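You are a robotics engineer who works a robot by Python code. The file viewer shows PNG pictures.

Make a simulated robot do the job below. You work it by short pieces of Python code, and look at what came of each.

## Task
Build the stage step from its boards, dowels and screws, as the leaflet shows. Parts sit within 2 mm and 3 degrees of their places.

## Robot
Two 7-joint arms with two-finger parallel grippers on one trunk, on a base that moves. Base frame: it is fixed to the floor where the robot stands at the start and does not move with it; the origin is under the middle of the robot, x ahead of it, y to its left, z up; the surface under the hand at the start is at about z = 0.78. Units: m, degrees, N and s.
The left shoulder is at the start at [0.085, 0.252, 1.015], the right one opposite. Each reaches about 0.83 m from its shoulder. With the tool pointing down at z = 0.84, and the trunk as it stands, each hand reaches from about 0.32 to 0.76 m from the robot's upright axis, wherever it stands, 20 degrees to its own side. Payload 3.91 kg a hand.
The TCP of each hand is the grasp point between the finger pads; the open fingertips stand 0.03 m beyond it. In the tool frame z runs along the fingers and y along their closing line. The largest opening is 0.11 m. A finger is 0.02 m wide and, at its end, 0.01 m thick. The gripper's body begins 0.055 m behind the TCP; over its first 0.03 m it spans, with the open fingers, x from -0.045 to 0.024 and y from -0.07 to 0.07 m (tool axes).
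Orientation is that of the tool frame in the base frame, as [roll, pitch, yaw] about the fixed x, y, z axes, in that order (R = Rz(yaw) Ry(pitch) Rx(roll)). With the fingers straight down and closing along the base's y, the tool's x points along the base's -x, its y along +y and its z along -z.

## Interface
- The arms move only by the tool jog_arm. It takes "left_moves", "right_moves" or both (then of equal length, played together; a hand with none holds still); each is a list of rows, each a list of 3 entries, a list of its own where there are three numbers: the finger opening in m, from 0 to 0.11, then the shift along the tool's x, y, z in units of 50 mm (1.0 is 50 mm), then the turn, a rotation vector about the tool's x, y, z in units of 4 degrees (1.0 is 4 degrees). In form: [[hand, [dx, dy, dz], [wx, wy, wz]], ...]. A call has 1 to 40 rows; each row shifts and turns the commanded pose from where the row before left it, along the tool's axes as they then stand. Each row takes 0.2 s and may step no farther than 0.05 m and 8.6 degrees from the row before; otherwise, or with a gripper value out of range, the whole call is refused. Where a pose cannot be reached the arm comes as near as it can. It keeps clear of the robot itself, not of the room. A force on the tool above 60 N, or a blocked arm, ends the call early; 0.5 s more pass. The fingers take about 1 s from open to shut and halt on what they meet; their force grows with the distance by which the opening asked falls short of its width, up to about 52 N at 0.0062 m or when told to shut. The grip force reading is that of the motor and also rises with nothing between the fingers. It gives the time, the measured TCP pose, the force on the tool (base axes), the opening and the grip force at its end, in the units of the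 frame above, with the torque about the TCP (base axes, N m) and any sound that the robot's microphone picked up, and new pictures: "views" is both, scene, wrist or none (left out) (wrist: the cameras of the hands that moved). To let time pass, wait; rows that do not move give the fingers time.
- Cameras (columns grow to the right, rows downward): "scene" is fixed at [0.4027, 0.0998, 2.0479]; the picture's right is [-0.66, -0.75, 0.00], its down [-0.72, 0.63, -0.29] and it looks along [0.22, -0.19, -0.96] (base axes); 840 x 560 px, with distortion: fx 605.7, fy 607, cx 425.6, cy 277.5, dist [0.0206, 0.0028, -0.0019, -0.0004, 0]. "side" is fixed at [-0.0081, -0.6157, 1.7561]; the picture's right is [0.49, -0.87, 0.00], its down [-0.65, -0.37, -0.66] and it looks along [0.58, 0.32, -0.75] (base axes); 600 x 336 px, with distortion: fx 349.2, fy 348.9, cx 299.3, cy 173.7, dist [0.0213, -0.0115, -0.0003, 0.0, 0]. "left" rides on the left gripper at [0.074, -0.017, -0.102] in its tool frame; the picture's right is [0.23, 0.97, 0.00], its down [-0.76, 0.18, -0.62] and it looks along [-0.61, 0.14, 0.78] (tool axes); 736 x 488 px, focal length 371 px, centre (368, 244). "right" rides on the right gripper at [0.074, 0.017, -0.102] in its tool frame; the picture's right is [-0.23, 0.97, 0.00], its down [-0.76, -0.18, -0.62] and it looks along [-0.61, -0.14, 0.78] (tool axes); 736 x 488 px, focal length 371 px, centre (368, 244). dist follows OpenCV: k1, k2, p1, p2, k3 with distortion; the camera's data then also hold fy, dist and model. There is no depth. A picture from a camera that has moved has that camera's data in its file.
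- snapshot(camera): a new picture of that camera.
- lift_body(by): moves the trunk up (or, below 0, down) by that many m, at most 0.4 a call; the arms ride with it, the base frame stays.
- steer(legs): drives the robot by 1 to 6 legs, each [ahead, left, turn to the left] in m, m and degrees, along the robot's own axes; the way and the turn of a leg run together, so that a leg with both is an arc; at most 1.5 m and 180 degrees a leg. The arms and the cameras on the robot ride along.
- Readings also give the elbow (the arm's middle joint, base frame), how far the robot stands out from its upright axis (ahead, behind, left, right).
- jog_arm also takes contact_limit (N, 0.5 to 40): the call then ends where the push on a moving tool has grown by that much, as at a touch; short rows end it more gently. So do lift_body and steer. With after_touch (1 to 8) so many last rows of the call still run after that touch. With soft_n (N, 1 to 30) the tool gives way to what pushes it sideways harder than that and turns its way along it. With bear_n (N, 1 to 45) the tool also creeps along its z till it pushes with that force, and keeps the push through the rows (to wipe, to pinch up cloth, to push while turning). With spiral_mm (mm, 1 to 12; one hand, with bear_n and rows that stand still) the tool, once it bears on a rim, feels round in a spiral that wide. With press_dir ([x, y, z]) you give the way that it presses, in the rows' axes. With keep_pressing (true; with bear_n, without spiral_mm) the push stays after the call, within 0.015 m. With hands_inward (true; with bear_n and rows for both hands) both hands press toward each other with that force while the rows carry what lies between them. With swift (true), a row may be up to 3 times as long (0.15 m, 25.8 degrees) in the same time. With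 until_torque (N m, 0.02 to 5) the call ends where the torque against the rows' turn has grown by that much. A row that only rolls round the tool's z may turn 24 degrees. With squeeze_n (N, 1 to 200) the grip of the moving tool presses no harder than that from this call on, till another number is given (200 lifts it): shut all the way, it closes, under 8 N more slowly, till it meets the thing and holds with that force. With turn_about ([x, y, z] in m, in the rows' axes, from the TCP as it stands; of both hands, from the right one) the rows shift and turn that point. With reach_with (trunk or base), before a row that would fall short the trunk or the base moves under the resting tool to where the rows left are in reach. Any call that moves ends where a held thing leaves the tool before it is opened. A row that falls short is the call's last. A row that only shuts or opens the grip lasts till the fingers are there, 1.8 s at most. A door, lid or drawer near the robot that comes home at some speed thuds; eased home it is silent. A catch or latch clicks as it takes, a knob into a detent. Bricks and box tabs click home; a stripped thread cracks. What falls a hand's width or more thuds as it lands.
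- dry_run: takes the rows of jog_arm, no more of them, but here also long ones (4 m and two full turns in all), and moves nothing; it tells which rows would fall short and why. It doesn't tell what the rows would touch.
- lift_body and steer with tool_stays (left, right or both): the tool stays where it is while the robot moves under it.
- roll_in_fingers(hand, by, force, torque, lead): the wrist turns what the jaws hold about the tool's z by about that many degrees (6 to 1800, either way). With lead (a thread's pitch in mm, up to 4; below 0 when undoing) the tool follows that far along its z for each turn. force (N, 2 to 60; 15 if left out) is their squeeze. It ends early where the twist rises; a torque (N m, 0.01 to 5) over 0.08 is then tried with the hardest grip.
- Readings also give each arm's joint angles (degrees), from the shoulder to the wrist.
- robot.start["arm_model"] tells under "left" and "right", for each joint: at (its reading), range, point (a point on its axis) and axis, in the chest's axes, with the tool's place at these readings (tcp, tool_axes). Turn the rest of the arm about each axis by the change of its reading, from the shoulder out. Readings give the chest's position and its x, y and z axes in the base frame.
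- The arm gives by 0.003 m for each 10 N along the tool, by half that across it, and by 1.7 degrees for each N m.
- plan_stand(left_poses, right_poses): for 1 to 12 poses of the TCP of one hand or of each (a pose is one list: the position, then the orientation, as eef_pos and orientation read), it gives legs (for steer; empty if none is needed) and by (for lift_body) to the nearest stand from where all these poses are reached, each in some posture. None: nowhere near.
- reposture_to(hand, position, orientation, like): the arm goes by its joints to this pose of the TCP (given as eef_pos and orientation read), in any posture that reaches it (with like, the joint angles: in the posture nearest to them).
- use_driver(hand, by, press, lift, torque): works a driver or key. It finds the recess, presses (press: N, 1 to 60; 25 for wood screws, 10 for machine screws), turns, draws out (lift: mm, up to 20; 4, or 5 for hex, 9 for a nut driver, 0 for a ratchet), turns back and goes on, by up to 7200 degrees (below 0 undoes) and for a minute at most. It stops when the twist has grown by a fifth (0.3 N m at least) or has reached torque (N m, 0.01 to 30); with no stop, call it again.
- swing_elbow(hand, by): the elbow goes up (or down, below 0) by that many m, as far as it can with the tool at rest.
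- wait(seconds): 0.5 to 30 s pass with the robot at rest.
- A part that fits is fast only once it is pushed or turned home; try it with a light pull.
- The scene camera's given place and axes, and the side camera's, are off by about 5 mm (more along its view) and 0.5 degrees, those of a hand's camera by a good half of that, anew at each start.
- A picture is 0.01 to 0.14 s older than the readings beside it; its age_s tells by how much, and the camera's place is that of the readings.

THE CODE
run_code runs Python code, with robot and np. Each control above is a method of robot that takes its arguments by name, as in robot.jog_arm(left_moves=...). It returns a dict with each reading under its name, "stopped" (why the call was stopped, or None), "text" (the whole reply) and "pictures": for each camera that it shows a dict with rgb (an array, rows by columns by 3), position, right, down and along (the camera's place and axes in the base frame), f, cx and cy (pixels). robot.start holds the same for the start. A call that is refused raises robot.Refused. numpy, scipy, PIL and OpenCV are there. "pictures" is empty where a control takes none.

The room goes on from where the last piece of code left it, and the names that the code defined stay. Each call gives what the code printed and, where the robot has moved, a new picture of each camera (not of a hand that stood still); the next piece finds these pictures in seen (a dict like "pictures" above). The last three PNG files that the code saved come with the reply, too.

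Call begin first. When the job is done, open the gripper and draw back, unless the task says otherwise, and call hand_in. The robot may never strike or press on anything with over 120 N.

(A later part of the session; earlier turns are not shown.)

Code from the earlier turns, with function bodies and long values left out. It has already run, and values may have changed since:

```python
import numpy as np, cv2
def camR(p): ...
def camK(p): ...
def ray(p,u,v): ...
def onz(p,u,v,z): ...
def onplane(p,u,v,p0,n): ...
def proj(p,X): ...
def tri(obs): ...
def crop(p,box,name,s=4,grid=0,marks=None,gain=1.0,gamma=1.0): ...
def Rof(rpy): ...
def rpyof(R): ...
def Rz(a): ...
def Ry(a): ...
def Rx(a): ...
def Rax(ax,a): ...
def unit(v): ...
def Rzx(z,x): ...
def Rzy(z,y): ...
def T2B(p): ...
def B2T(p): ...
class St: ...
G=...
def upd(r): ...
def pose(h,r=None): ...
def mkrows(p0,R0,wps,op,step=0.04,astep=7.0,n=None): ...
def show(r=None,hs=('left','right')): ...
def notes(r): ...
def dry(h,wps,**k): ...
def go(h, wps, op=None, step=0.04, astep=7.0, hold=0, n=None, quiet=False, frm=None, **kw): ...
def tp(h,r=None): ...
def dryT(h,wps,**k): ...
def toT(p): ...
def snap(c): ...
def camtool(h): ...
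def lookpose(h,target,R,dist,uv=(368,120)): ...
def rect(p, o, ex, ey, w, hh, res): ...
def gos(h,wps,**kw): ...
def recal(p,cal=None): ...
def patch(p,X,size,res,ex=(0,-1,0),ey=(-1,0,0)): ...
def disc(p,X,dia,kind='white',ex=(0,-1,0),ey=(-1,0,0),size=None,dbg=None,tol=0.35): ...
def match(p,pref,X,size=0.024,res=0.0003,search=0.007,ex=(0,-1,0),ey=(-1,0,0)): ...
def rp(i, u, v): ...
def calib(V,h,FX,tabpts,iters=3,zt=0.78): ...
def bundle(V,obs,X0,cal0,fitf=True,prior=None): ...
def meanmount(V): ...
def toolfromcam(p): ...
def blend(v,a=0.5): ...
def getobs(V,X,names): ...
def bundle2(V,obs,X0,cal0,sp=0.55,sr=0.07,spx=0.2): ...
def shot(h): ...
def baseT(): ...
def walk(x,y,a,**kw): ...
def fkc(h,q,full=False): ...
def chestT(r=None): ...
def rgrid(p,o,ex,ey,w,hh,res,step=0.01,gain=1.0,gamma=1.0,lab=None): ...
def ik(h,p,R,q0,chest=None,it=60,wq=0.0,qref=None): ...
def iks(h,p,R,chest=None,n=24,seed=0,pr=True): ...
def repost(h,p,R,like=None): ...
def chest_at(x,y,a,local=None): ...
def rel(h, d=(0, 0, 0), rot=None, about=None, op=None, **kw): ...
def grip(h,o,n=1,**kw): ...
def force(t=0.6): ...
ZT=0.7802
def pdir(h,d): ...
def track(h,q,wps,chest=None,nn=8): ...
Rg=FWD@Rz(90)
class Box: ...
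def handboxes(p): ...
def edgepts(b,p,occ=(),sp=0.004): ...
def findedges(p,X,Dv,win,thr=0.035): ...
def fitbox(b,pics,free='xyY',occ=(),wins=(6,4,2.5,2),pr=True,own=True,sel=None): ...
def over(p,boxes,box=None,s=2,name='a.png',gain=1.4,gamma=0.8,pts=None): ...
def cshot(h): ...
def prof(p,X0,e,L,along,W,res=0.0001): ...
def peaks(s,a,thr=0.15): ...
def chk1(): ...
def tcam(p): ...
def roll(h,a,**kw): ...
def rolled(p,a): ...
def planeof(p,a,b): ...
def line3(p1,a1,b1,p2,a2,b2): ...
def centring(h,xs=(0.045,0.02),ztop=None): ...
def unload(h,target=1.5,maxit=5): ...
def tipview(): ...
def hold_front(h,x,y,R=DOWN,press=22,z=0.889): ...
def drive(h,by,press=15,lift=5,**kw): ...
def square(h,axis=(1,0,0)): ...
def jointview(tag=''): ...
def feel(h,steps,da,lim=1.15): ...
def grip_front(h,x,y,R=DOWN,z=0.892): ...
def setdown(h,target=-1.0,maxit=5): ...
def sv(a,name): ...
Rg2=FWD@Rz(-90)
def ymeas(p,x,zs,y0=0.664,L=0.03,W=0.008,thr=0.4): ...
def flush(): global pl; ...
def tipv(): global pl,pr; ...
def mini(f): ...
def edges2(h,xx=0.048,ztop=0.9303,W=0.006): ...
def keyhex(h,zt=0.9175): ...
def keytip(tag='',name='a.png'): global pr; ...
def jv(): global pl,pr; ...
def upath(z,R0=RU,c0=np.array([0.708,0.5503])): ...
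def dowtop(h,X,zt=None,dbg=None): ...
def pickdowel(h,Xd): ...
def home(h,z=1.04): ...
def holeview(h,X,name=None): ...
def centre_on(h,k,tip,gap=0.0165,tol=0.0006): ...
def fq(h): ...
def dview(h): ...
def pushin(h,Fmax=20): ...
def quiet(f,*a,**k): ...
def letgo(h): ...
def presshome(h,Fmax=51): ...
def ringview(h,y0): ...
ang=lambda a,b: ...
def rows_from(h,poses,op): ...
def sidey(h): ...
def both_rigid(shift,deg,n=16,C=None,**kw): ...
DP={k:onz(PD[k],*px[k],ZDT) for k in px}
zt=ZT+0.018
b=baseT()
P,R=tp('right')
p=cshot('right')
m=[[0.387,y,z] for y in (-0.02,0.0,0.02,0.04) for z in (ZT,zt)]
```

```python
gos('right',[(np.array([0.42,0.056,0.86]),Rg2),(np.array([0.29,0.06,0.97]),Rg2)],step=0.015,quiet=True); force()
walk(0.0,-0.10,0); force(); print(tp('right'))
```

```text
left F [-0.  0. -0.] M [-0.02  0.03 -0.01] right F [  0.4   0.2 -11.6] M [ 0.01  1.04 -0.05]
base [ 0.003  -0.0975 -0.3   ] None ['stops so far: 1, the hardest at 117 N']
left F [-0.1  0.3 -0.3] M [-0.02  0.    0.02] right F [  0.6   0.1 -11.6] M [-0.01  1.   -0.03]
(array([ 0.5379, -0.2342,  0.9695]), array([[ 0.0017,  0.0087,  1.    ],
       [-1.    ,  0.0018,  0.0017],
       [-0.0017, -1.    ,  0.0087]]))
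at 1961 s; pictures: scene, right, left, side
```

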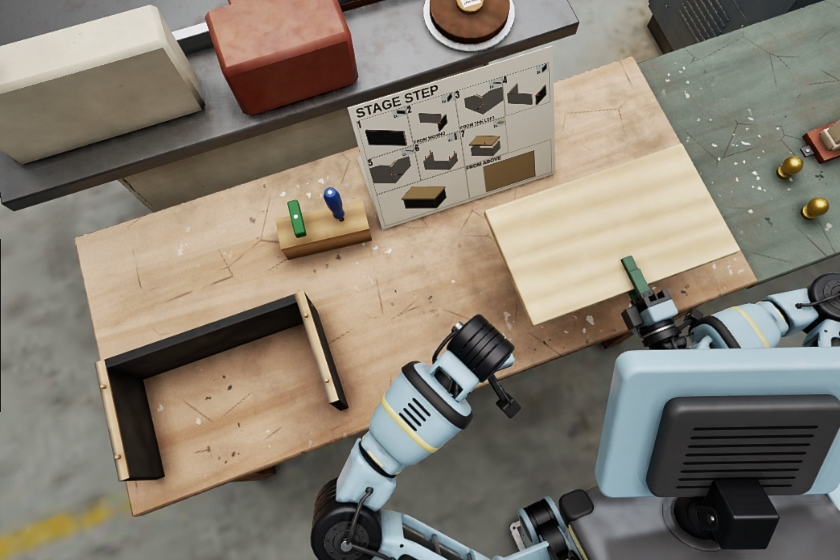

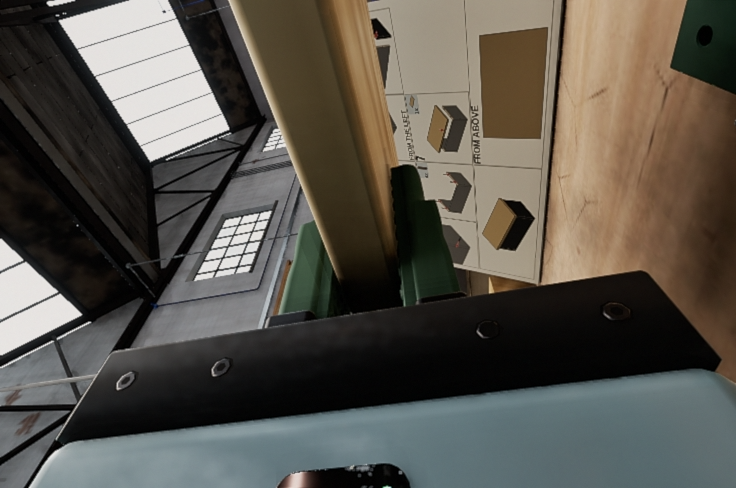

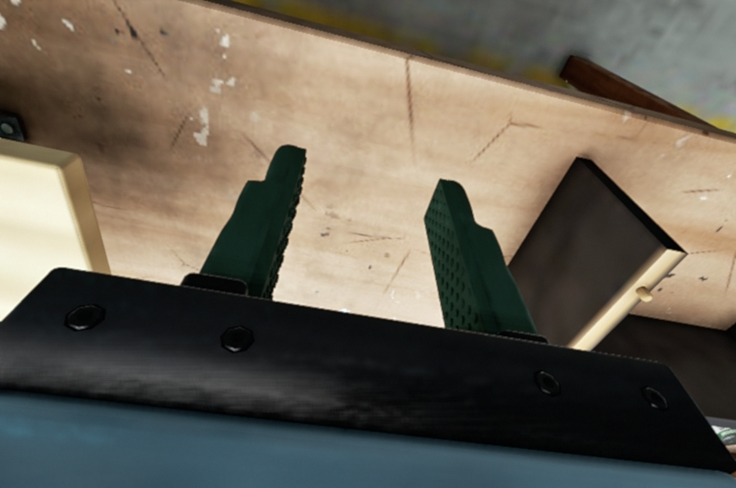

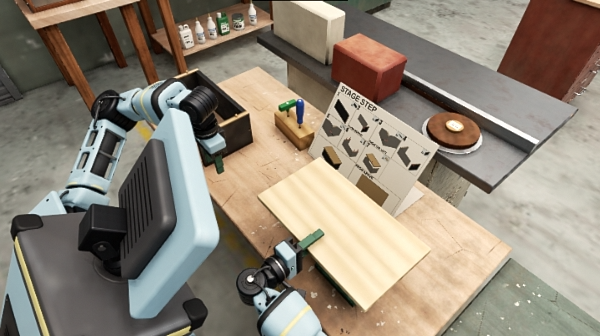

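```python
C=np.array([0.61,-0.15,1.01]); LV=0.090
C0=np.array([0.62,-0.23,1.01])
W=[]
for s in np.linspace(0,1,7):
    Q=Rz(90*s); W.append((C0+(C-C0)*s+Q@[-LV,0,0],Q@Rg2))
gos('right',W,step=0.015,astep=3.0,quiet=True); force(); show()
```

```text
left F [ 0.  -0.2  0.2] M [-0.01 -0.01  0.03] right F [  0.3   0.2 -11.6] M [-1.09 -0.    0.02]
left T [0.4649 0.118  1.0405] z [-0.    -0.002 -1.   ] y [ 0.007  1.    -0.002] F_T [-0.  -0.4  0.2] M_T [-0.01 -0.01  0.03] w 0.05 gf 0.0 q [150.1, 46.1, -85.6, 106.7, 114.3, -106.1, 64.6]
right T [ 0.6094 -0.2404  1.0094] z [ 0.005  1.    -0.002] y [-0.003 -0.002 -1.   ] F_T [ -1.   -0.4 -11.8] M_T [-1.09 -0.    0.02] w 0.0179 gf 51.7 q [125.7, 46.8, -93.8, 80.6, 3.1, 56.3, -3.3]
  t 1969.2 stopped None base [-0.032, -0.0923, -21.3] trunk [-0.283, 0.232] ['left_mean force: [-0.03, -0.18, 0.15]', 'right_mean force: [0.33, 0.11, -11.55]', 'stops so far: 1, the hardest at 117 N']
at 1969 s; pictures: scene, right, side
```

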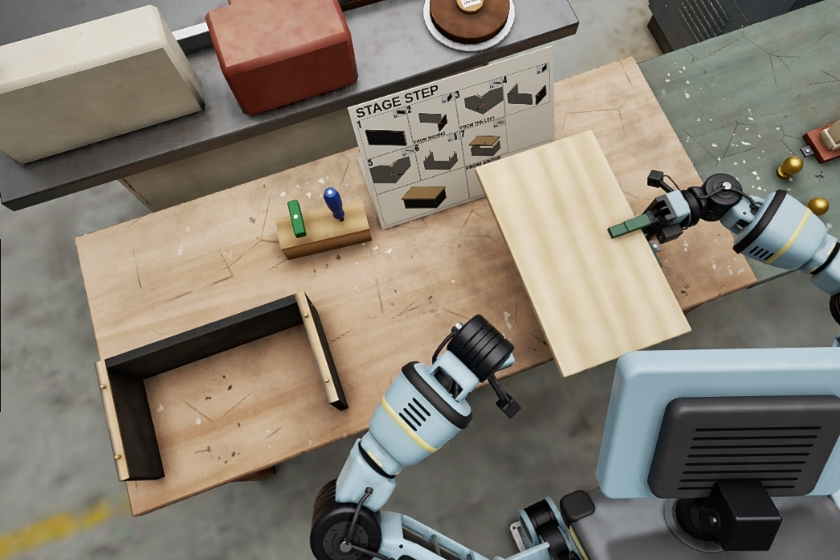

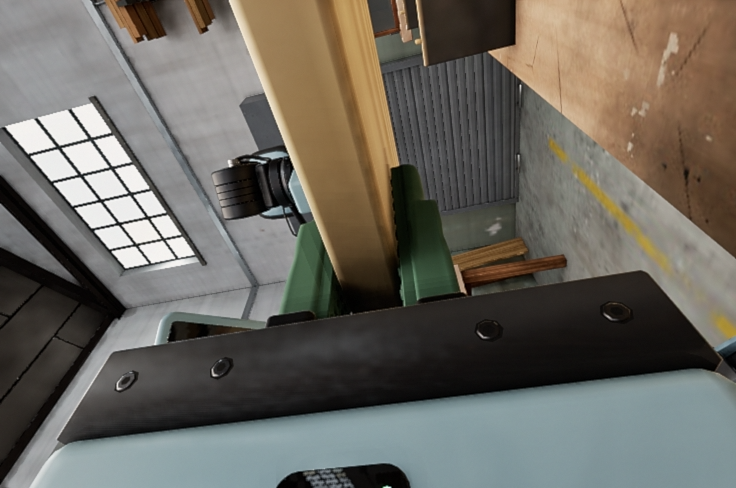

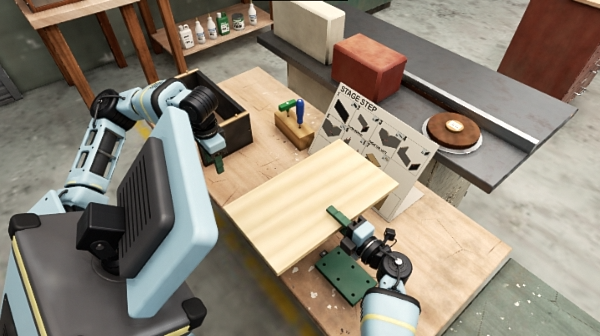

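```python
RL=Rz(-90)@Rg; print(RL)
W=[(np.array([0.53,0.10,1.05]),None),(np.array([0.61,0.04,1.01]),RL)]
print(dryT('left',W,step=0.1,astep=15))
gos('left',W,op=0.07,step=0.02,astep=5,quiet=True); show()
p=cshot('left')
m=[[x,-0.032,z] for x in (0.61,0.64,0.67) for z in (1.0004,1.0184)]
sv(crop(p,(200,0,560,320),None,3,grid=50,gain=1.1,gamma=0.8,marks=proj(p,m)),'a.png')
```

```text
[[ 1.  0.  0.]
 [ 0. -0. -1.]
 [-0.  1. -0.]]
every row is in reach
left T [0.6101 0.0398 1.0097] z [ 0.002 -1.     0.   ] y [-0.003 -0.     1.   ] F_T [ 0.3 -1.1  1.1] M_T [-0.01 -0.    0.04] w 0.0697 gf 0.1 q [93.9, 35.8, -36.7, 81.4, 134.7, -66.7, -151.8]
right T [ 0.6086 -0.2405  1.0106] z [ 0.005  1.    -0.002] y [-0.003 -0.002 -1.   ] F_T [ -0.3   0.3 -11.6] M_T [-1.06  0.02  0.01] w 0.0179 gf 51.7 q [127.0, 47.1, -93.7, 81.1, 2.9, 56.1, -2.3]
  t 1977.6 stopped None base [-0.032, -0.0923, -21.3] trunk [-0.275, 0.239] ["left joints allow a turn about the tool's z of: [30.0, -340.0]", 'stops so far: 1, the hardest at 117 N']
at 1978 s; pictures: scene, left, side, a.png
```

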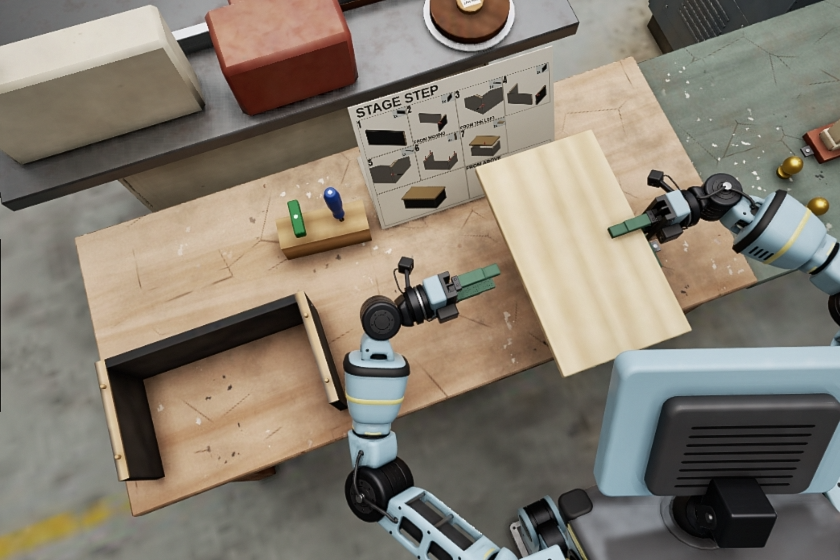

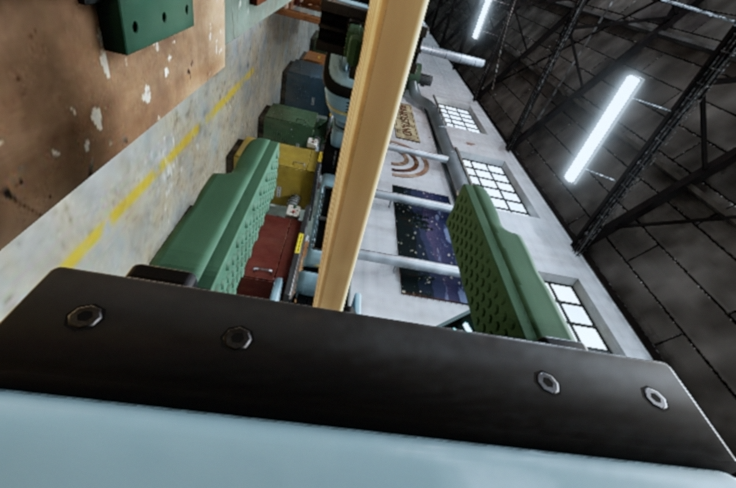

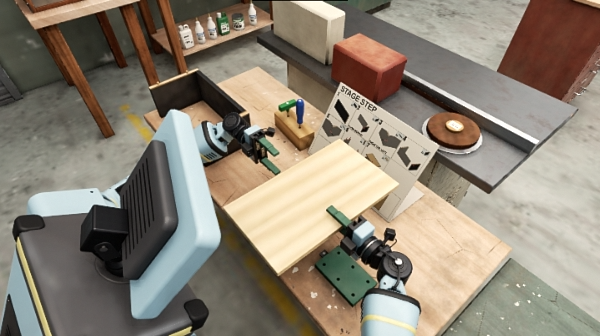

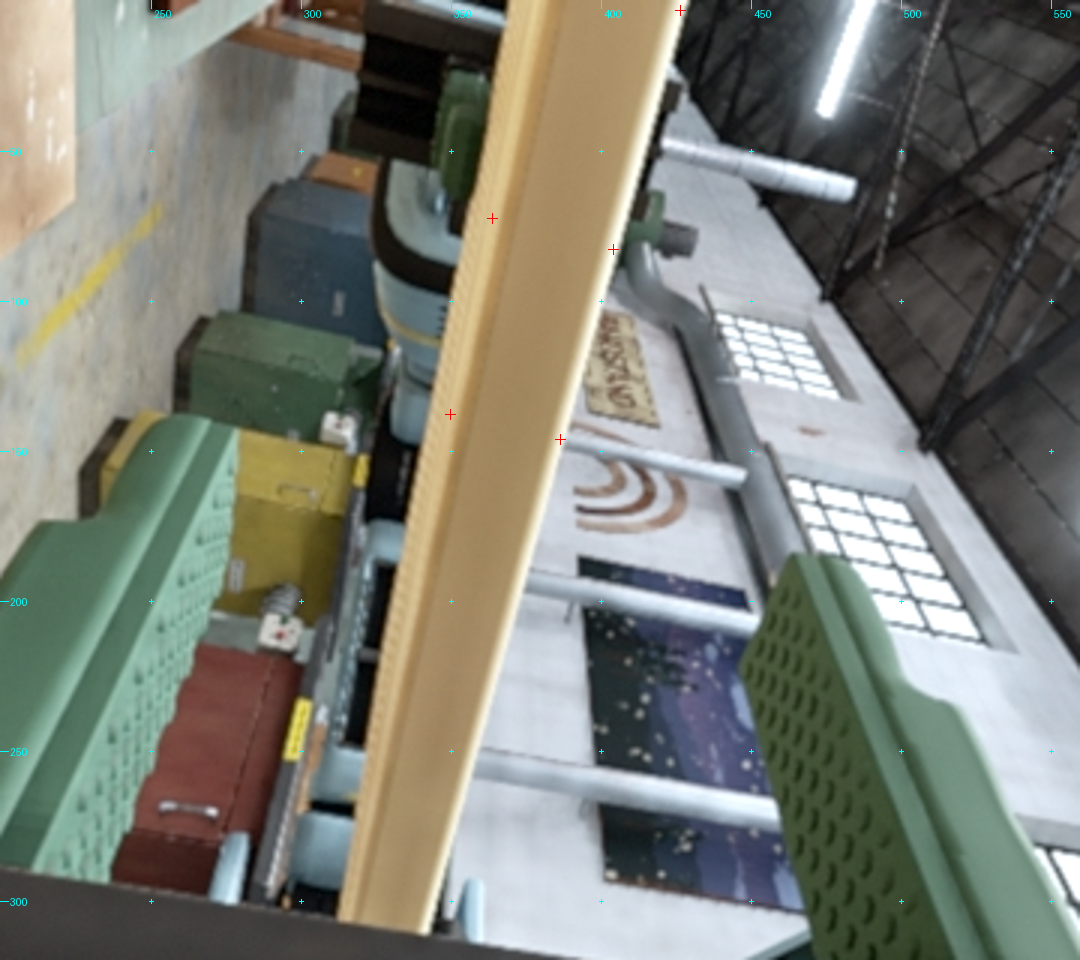

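```python
gos('left',[(np.array([0.58,0.09,1.02]),RL),(np.array([0.55,0.12,1.17]),RL)],step=0.03,quiet=True)
iks('left',np.array([0.55,0.12,1.17]),RL)
r=repost('left',np.array([0.55,0.12,1.17]),RL,like=[130,55,-85,85,0,45,5]); show()
```

```text
q [106.  46. -29.  86. -40.  73.  47.] elbow [0.33 0.38 0.96] margin 42
   q [130.  58. -71.  86. -11.  64.  27.] elbow [0.29 0.42 1.04] margin 40
   q [ 103.   41.  -21.   86.  133.  -77. -129.] elbow [0.34 0.36 0.95] margin 31
   q [-35. 121.  87.  86.   1.  63.  18.] elbow [0.28 0.42 1.08] margin 26
   q [-14. 124.  56.  86.  20.  65.   4.] elbow [0.26 0.41 1.14] margin 23
   q [ -59.  124.  124.   86.  160.  -65. -147.] elbow [0.3  0.41 1.02] margin 4
left T [0.5498 0.1198 1.1685] z [ 0.003 -1.     0.002] y [-0.     0.002  1.   ] F_T [ 0.  -0.1 -0.8] M_T [0.05 0.01 0.01] w 0.0697 gf 0.1 q [145.1, 59.4, -91.9, 86.3, 1.1, 62.6, 18.0]
  t 1984.5 stopped None base [-0.032, -0.0923, -21.3] trunk [-0.275, 0.239] ['stops so far: 1, the hardest at 117 N']
left T [0.5498 0.1198 1.1685] z [ 0.003 -1.     0.002] y [-0.     0.002  1.   ] F_T [ 0.  -0.1 -0.8] M_T [0.05 0.01 0.01] w 0.0697 gf 0.1 q [145.1, 59.4, -91.9, 86.3, 1.1, 62.6, 18.0]
right T [ 0.6086 -0.2407  1.0105] z [ 0.005  1.    -0.002] y [-0.003 -0.002 -1.   ] F_T [ -0.8   0.4 -11.4] M_T [-1.06 -0.02 -0.02] w 0.0179 gf 52.6 q [127.0, 47.1, -93.7, 81.1, 2.9, 56.1, -2.3]
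  t 1984.5 stopped None base [-0.032, -0.0923, -21.3] trunk [-0.275, 0.239] ['stops so far: 1, the hardest at 117 N']
at 1985 s; pictures: scene, left, side
```

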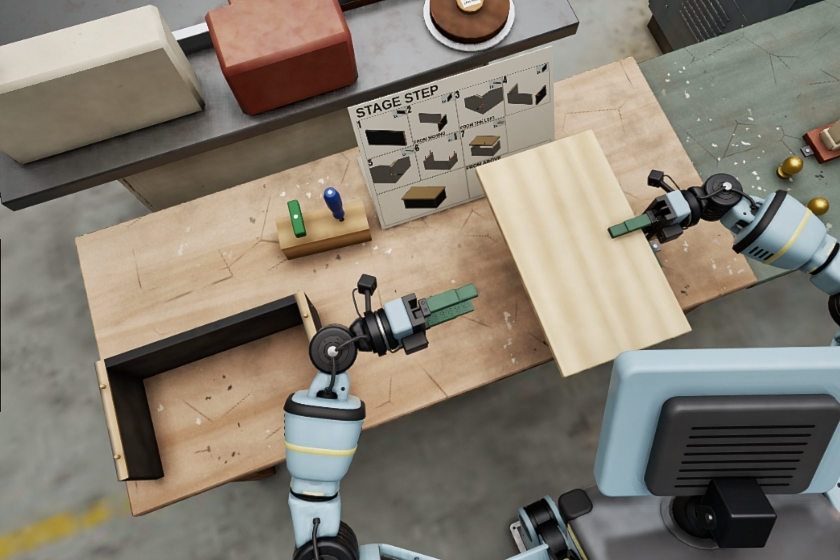

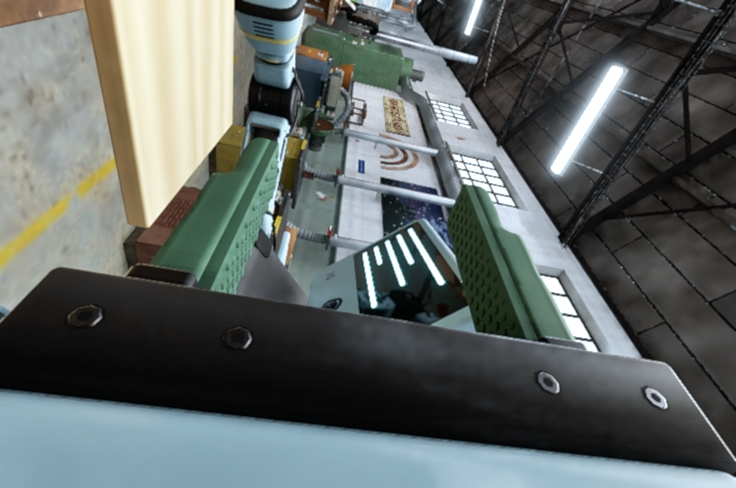

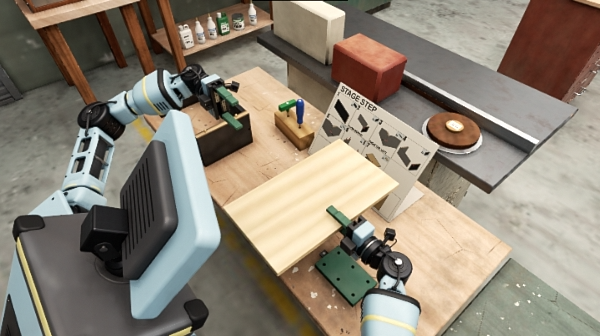

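```python
p=cshot('left'); print(onz(p,145,228,1.019),onz(p,104,2,1.019))
gos('left',[(np.array([0.60,0.07,1.05]),RL),(np.array([0.61,0.03,1.0105]),RL)],step=0.025,quiet=True)
gos('left',[(np.array([0.61,-0.058,1.0105]),RL)],step=0.005,contact_limit=4,quiet=True); print(G.last['stopped']); show()
p=cshot('left')
m=[[x,-0.032,z] for x in (0.61,0.63,0.65) for z in (1.0014,1.0194)]
sv(crop(p,(200,0,560,320),None,3,grid=50,gain=1.1,gamma=0.8,marks=proj(p,m)),'a.png')
```

```text
[ 0.4069 -0.023   1.019 ] [ 0.5643 -0.0202  1.019 ]
None
left T [ 0.6108 -0.0557  1.0116] z [-0.002 -1.    -0.003] y [-0.    -0.003  1.   ] F_T [ 0.5  0.4 -0.4] M_T [ 0.02  0.01 -0.01] w 0.0697 gf 0.0 q [126.1, 37.7, -91.1, 82.9, 0.9, 44.6, -0.5]
right T [ 0.6086 -0.2405  1.0105] z [ 0.005  1.    -0.002] y [-0.003 -0.002 -1.   ] F_T [ -0.4   0.7 -12.1] M_T [-1.04 -0.    0.03] w 0.0179 gf 51.5 q [127.5, 47.2, -93.6, 81.3, 2.9, 56.0, -1.9]
  t 1990.8 stopped None base [-0.032, -0.0923, -21.3] trunk [-0.27, 0.244] ["left joints allow a turn about the tool's z of: [210.0, -210.0]", 'stops so far: 1, the hardest at 117 N']
at 1991 s; pictures: scene, left, side, a.png
```

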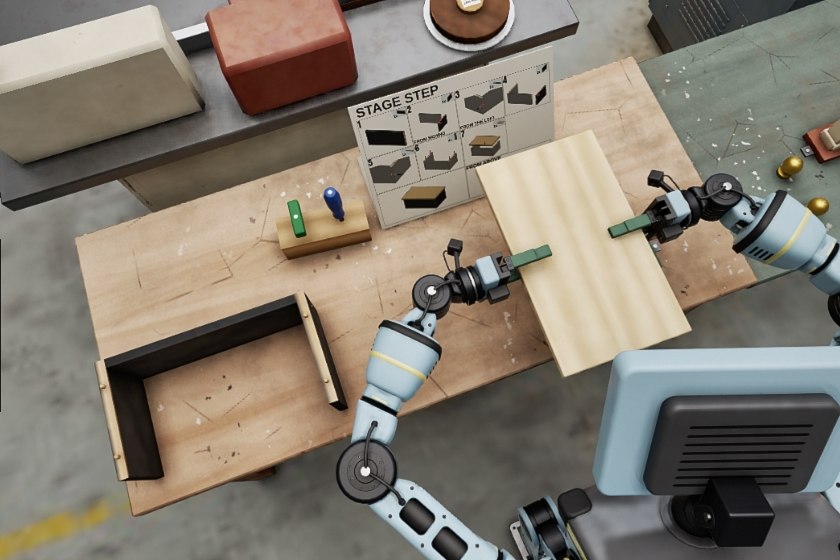

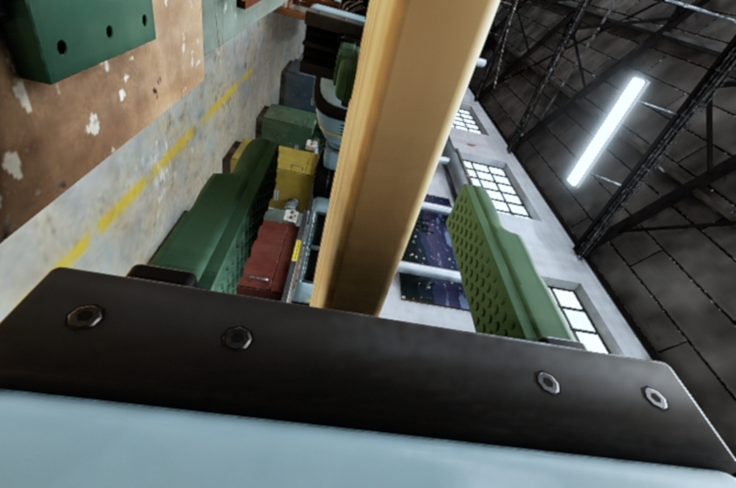

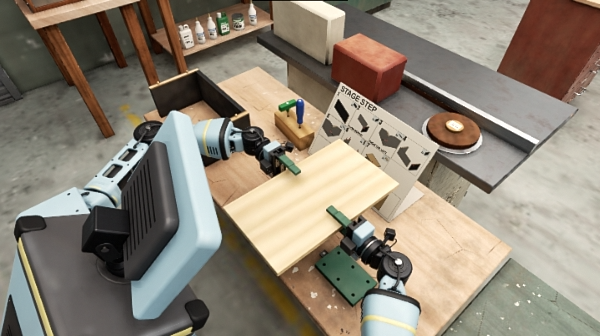

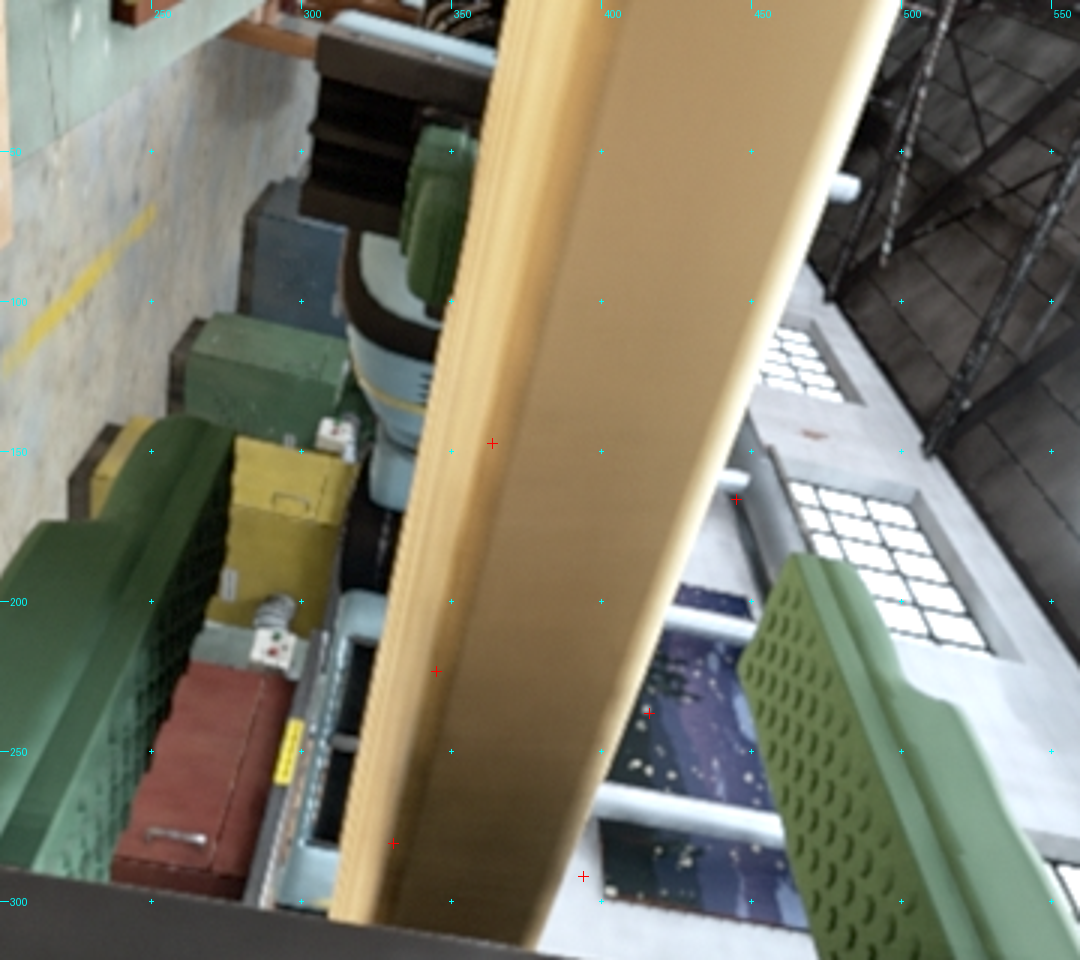

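```python
rel('left',(-0.001,-0.002,-0.0015),quiet=True)
quiet(grip,'left',0.026,n=4); force()
grip('left',0.0,n=3,squeeze_n=200); force()
```

```text
left F [-0.1 -0.1  0.1] M [-0.01 -0.01 -0.03] right F [  0.    0.4 -11.5] M [-1.05  0.03  0.03]
left T [ 0.6101 -0.0596  1.0095] z [-0.003 -1.     0.002] y [0.003 0.002 1.   ] F_T [-0.3  0.2  1.2] M_T [ 0.06 -0.03 -0.05] w 0.0181 gf 52.6 q [126.4, 37.5, -92.1, 83.1, 2.4, 44.3, -1.7]
  t 1995.5 stopped None base [-0.032, -0.0923, -21.3] trunk [-0.27, 0.244] ['left_mean force: [-0.38, -0.39, 0.13]', 'right_mean force: [0.21, -0.21, -11.08]', "left joints allow a turn about the tool's z of: [210.0, -210.0]", 'stops so far: 1, the hardest at 117 N']
left F [-0.9  0.   0.2] M [0.09 0.   0.05] right F [  0.8   0.1 -11. ] M [-0.91  0.05 -0.19]
at 1996 s; pictures: scene, left, side
```

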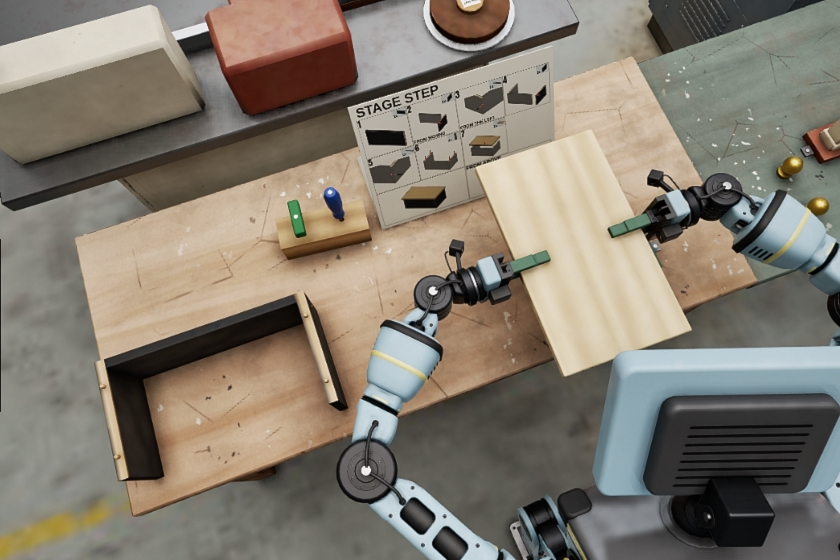

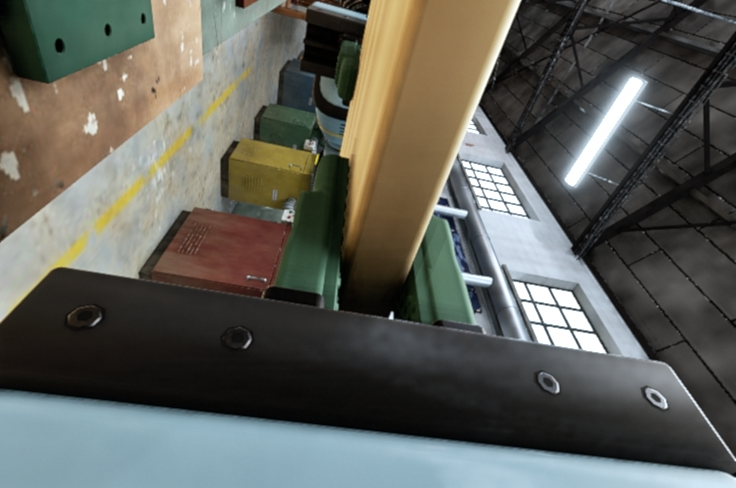

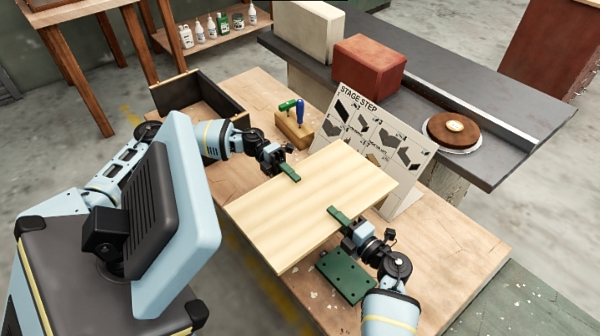

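```python
quiet(grip,'right',0.024,n=5); force()
quiet(grip,'right',0.034,n=5); f=force()
quiet(grip,'right',0.046,n=5); f=force(); show()
```

```text
left F [ 0.   0.6 -1.7] M [0.26 0.05 0.01] right F [-0.1 -0.3 -3.7] M [ 0.11 -0.01  0.04]
left F [ 0.1  0.2 -5.7] M [ 1.03 -0.02  0.03] right F [0.2 0.  0. ] M [ 0.02 -0.    0.01]
left F [-0.   0.1 -5.4] M [ 1.08 -0.    0.02] right F [0.4 0.1 0. ] M [-0.02  0.03  0.02]
left T [ 0.6103 -0.0601  1.0083] z [-0.    -1.    -0.031] y [ 0.002 -0.031  1.   ] F_T [-0.7 -0.3 -6.2] M_T [ 1.08 -0.    0.02] w 0.0181 gf 51.6 q [127.7, 37.5, -93.4, 83.2, 1.4, 44.2, -0.5]
right T [ 0.6098 -0.2418  1.0105] z [0.005 1.    0.003] y [-0.005  0.004 -1.   ] F_T [0.1 0.  0.4] M_T [-0.02  0.03  0.02] w 0.0461 gf 0.2 q [127.1, 47.2, -93.3, 81.1, 3.0, 56.2, -1.9]
  t 2003.2 stopped None base [-0.032, -0.0923, -21.3] trunk [-0.27, 0.244] ['left_mean force: [0.03, 0.13, -5.37]', 'right_mean force: [0.39, 0.01, 0.01]', 'stops so far: 1, the hardest at 117 N']
at 2003 s; pictures: scene, right, side
```

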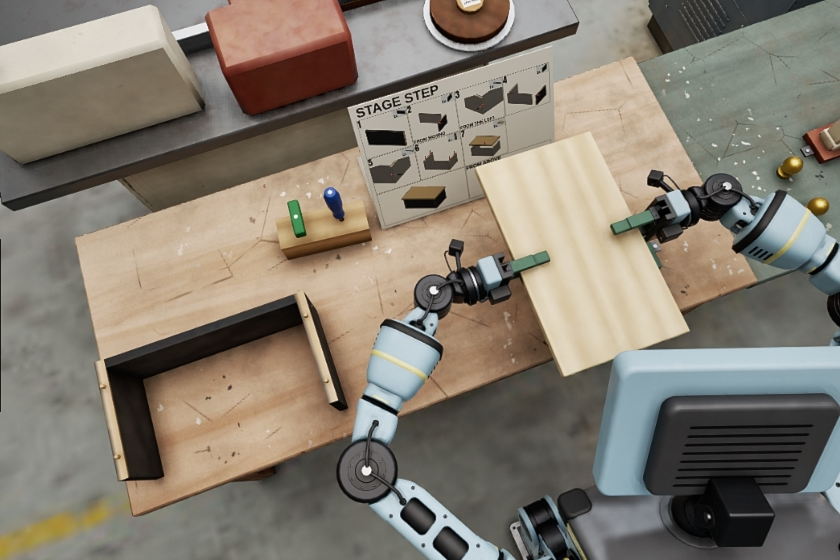

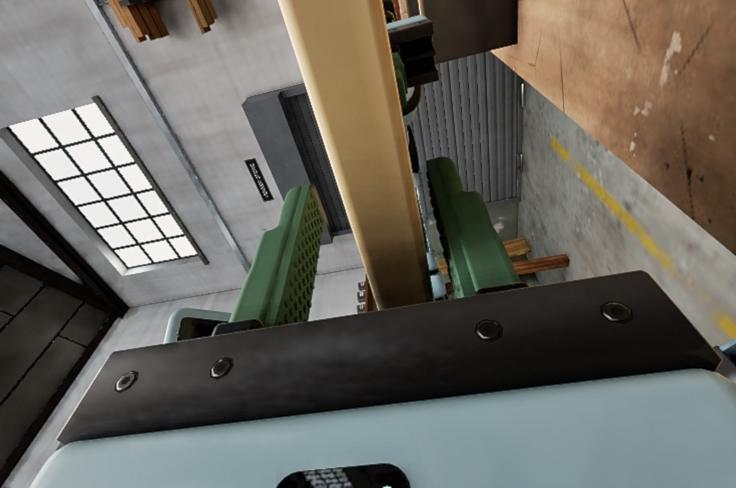

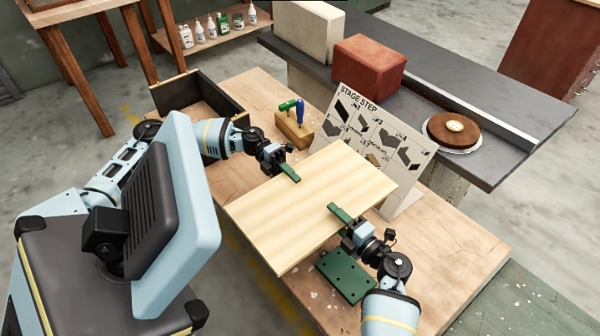

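```python
quiet(grip,'right',0.07,n=3)
rel('right',(0,-0.09,0),step=0.015,quiet=True)
gos('right',[(np.array([0.50,-0.50,1.01]),Rz(70)@Rg2)],step=0.03,quiet=True)
force()
C=np.array([0.61,-0.15,1.01]); C1=np.array([0.64,-0.06,1.02]); W=[]
for s in np.linspace(0,1,7):
    Q=Rz(-90+90*s); W.append((C+(C1-C)*s+Q@[-LV,0,0],Q@Rg))
print(dryT('left',W,step=0.1,astep=15)); show()
```

```text
left F [-0.1  0.1 -5.3] M [ 1.08 -0.    0.01] right F [-0.  -0.2 -0.1] M [-0.03 -0.01  0.01]
every row is in reach
left T [ 0.6102 -0.0601  1.0083] z [-0.    -1.    -0.031] y [ 0.002 -0.031  1.   ] F_T [-0.8 -0.2 -6.1] M_T [ 1.08 -0.    0.01] w 0.0181 gf 52.3 q [127.4, 37.4, -93.4, 83.1, 1.4, 44.2, -0.6]
right T [ 0.5019 -0.5014  1.0088] z [0.339 0.941 0.   ] y [-0.005  0.002 -1.   ] F_T [-0.7 -0.3 -0.2] M_T [-0.03 -0.01  0.01] w 0.0702 gf 0.0 q [126.0, 88.1, -91.6, 94.4, 0.3, 64.2, -0.5]
  t 2008.4 stopped None base [-0.032, -0.0923, -21.3] trunk [-0.27, 0.244] ['left_mean force: [-0.1, 0.13, -5.26]', 'right_mean force: [-0.07, -0.14, -0.14]', 'stops so far: 1, the hardest at 117 N']
at 2008 s; pictures: scene, right, side
```

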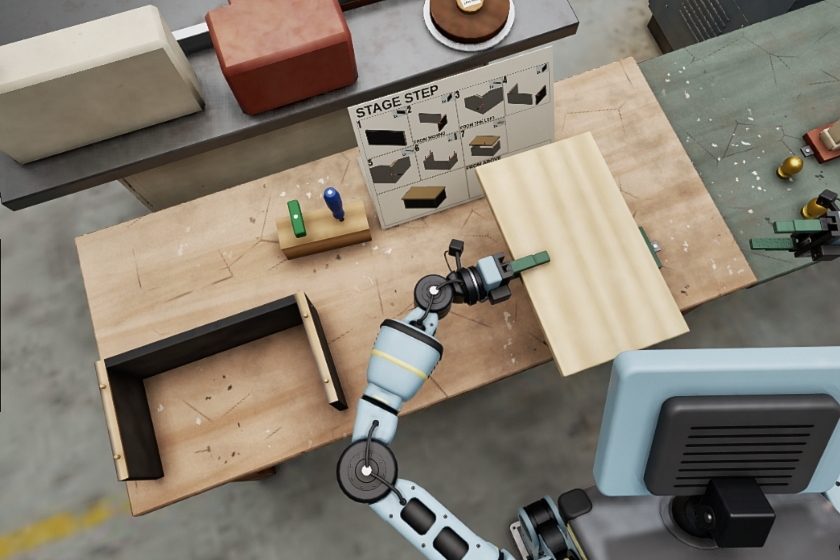

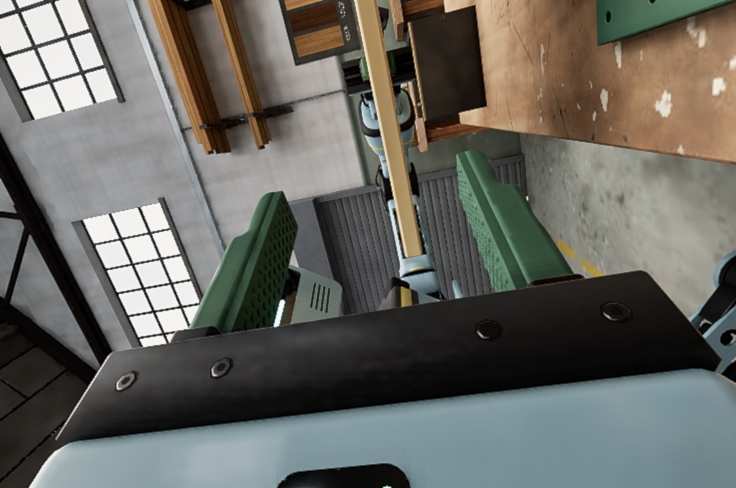

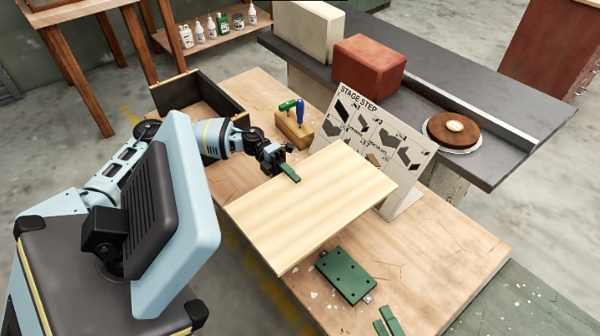

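```python
gos('left',W,step=0.015,astep=3.0,quiet=True); force(); show()
```

```text
left F [  0.3   0.1 -11.4] M [-0.04  1.05 -0.04] right F [-0.3 -0.1 -0.2] M [0.01 0.03 0.  ]
left T [ 0.5499 -0.058   1.0203] z [ 1.    -0.002  0.   ] y [0.    0.035 0.999] F_T [  1.1   0.4 -11.4] M_T [-0.04  1.05 -0.04] w 0.0181 gf 52.2 q [120.7, 21.2, -83.2, 127.0, -2.4, -105.4, -4.9]
right T [ 0.502  -0.5012  1.0088] z [0.339 0.941 0.002] y [-0.004  0.003 -1.   ] F_T [-0.8  1.7  0.4] M_T [0.01 0.03 0.  ] w 0.0702 gf 0.0 q [126.6, 88.2, -91.0, 94.6, 0.0, 64.1, 0.4]
  t 2016.3 stopped None base [-0.032, -0.0923, -21.3] trunk [-0.27, 0.244] ['left_mean force: [0.31, -0.01, -11.37]', 'right_mean force: [-0.29, -0.04, -0.16]', 'stops so far: 1, the hardest at 117 N']
at 2016 s; pictures: scene, left, side
```

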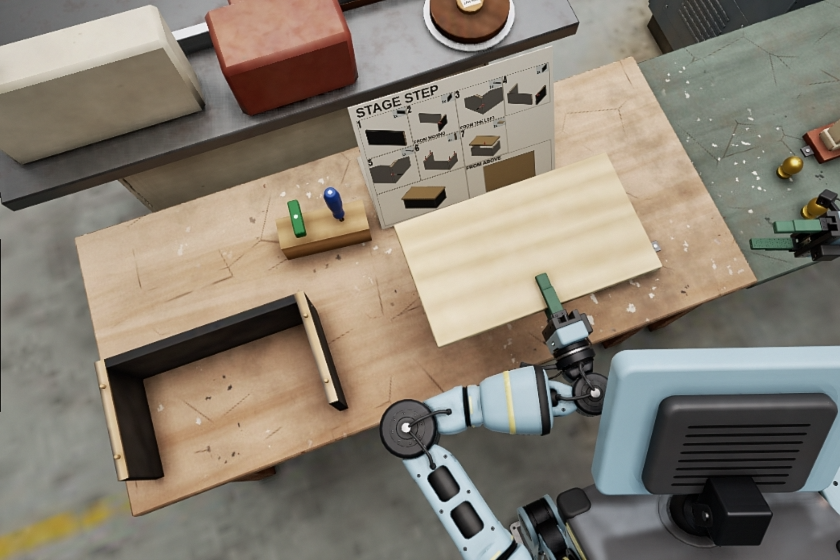

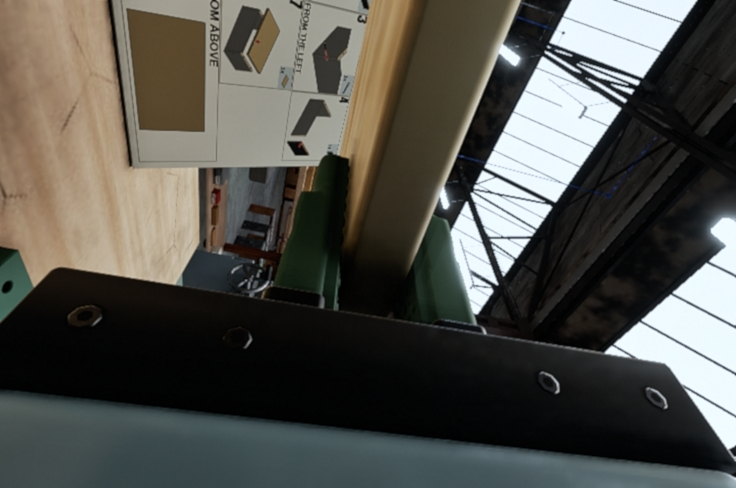

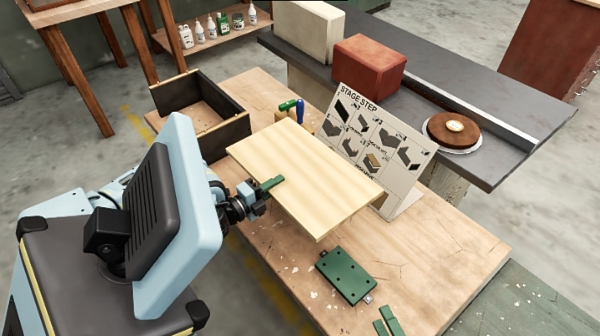

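```python
walk(-0.13,-0.10,0)
b=baseT()
gos('left',[(np.array([b[0]+0.655,b[1]+0.16,1.03]),Rg)],step=0.015,astep=2,quiet=True)
gos('right',[(np.array([b[0]+0.52,b[1]-0.33,1.01]),Rz(60)@Rg2)],step=0.03,quiet=True)
show()
walk(-0.13,0.388,0); force(); show()
```

```text
base [-0.1299 -0.1039 -0.2   ] None ['stops so far: 1, the hardest at 117 N']
left T [0.5262 0.0573 1.0296] z [ 1.    -0.002  0.003] y [-0.003  0.005  1.   ] F_T [ -0.6   0.3 -12. ] M_T [0.01 1.04 0.  ] w 0.0181 gf 51.8 q [120.7, 41.1, -82.2, 116.4, 0.7, -75.3, -5.8]
right T [ 0.3882 -0.4343  1.0136] z [0.497 0.868 0.   ] y [ 0.002 -0.001 -1.   ] F_T [-0.6 -0.  -0.3] M_T [0.02 0.01 0.  ] w 0.0702 gf 0.0 q [124.8, 87.8, -90.1, 109.8, 0.1, 38.5, -0.4]
  t 2021.9 stopped None base [-0.1589, -0.0502, -21.2] trunk [-0.275, 0.24] ["right joints allow a turn about the tool's z of: [170.0, -170.0]", 'stops so far: 1, the hardest at 117 N']
base [-0.1279  0.3793  0.3   ] None ['stops so far: 1, the hardest at 117 N']
left F [  0.1   0.3 -11.6] M [-0.07  1.04  0.06] right F [ 0.4  0.1 -0.1] M [-0.02  0.02 -0.04]
left T [0.5253 0.5432 1.0284] z [ 1.     0.005 -0.002] y [ 0.002 -0.002  1.   ] F_T [ -1.5   0.5 -12.1] M_T [-0.07  1.04  0.06] w 0.0181 gf 52.1 q [120.6, 41.0, -82.3, 116.4, 0.7, -75.4, -6.0]
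right T [0.3898 0.0505 1.0127] z [ 0.489  0.872 -0.002] y [ 0.001 -0.002 -1.   ] F_T [-0.8 -0.8  0.2] M_T [-0.02  0.02 -0.04] w 0.0702 gf 0.0 q [124.8, 87.9, -90.1, 109.8, 0.2, 38.6, -0.5]
  t 2027.3 stopped None base [0.0165, 0.4002, -20.7] trunk [-0.274, 0.24] ['left_mean force: [0.2, 0.21, -11.56]', 'right_mean force: [0.37, -0.08, -0.06]', 'stops so far: 1, the hardest at 117 N']
at 2027 s; pictures: scene, right, left, side
```

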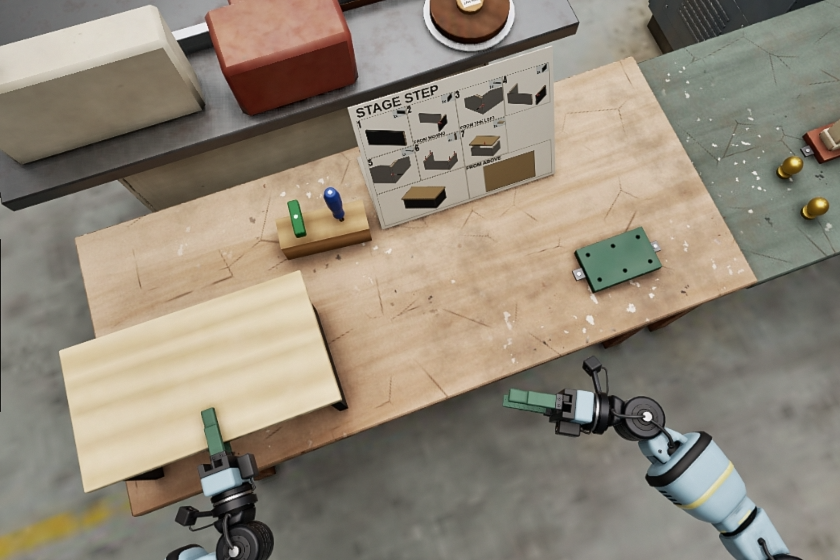

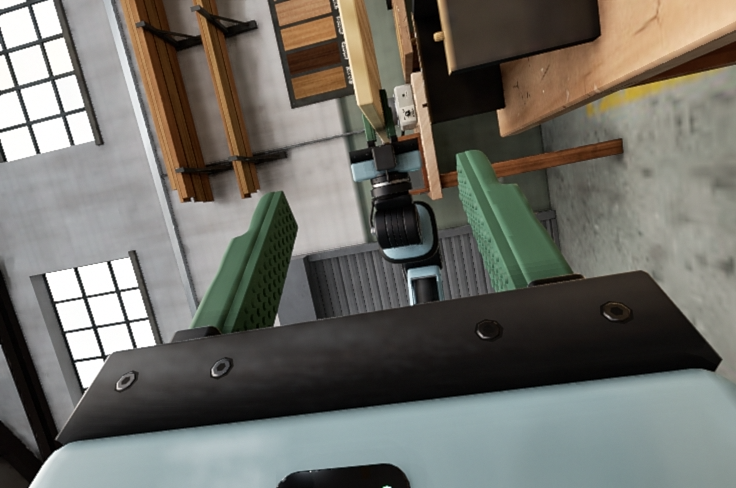

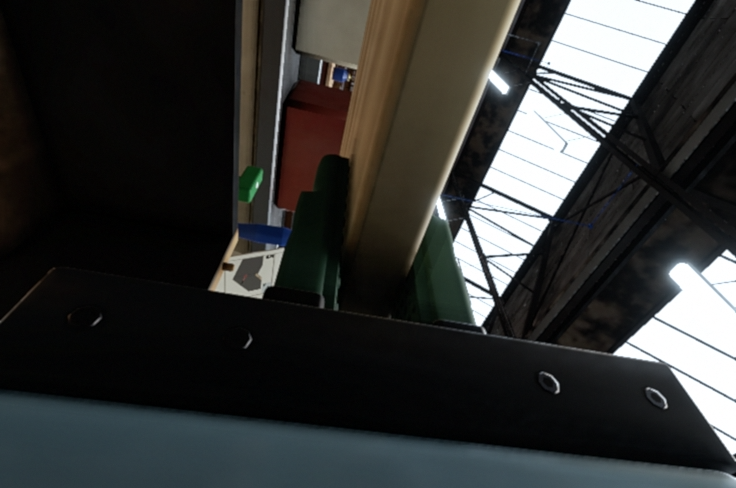

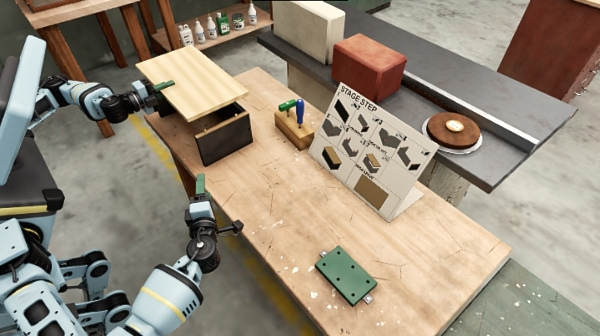

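```python
def campose(cam,head,pitch=0):
    R=Rz(head)@Ry(-pitch)@Rg2
    return np.array(cam)-R@[0.074,0.017,-0.102],R
gos('left',[(np.array([0.541,0.548,0.99]),Rg)],step=0.01,quiet=True)
gos('left',[(np.array([0.541,0.548,0.974]),Rg)],step=0.005,contact_limit=4,quiet=True); print(G.last['stopped'])
V1=campose((0.58,0.12,0.90),57); V2=campose((0.37,0.22,0.905),5); print(V1[0],V2[0])
print(dryT('right',[V1,(np.array([0.46,0.22,0.92]),Rz(25)@Rg2),V2],step=0.1,astep=15))
gos('right',[(np.array([0.48,0.15,0.96]),V1[1]),V1],op=0.11,step=0.03,quiet=True); quiet(force); show()
p1=cshot('right')
sv(crop(p1,(250,0,450,300),None,4,grid=20,gain=1.3,gamma=0.8,marks=proj(p1,[DP['RB'],DP['RF']])),'a.png')
```

```text
None
[0.5735 0.2458 0.917 ] [0.4652 0.3026 0.922 ]
every row is in reach
left T [0.5404 0.5469 0.9737] z [ 1.    -0.005  0.002] y [-0.002  0.002  1.   ] F_T [ -0.3  -0.  -11.9] M_T [-0.03  1.07  0.  ] w 0.0181 gf 51.4 q [113.8, 41.0, -84.3, 112.9, -7.7, -71.0, -1.7]
right T [0.5754 0.2451 0.9192] z [ 0.543  0.84  -0.002] y [-0.004  0.    -1.   ] F_T [-0.5  0.  -0.3] M_T [ 0.   -0.01  0.02] w 0.11 gf 0.1 q [111.0, 43.5, -85.0, 81.4, 7.2, 19.9, -17.3]
  t 2033.2 stopped None base [0.0165, 0.4002, -20.7] trunk [-0.274, 0.24] ['left_mean force: [-0.09, -0.32, -11.78]', 'right_mean force: [-0.18, -0.11, 0.0]', 'stops so far: 1, the hardest at 117 N']
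at 2033 s; pictures: scene, right, left, side, a.png
```

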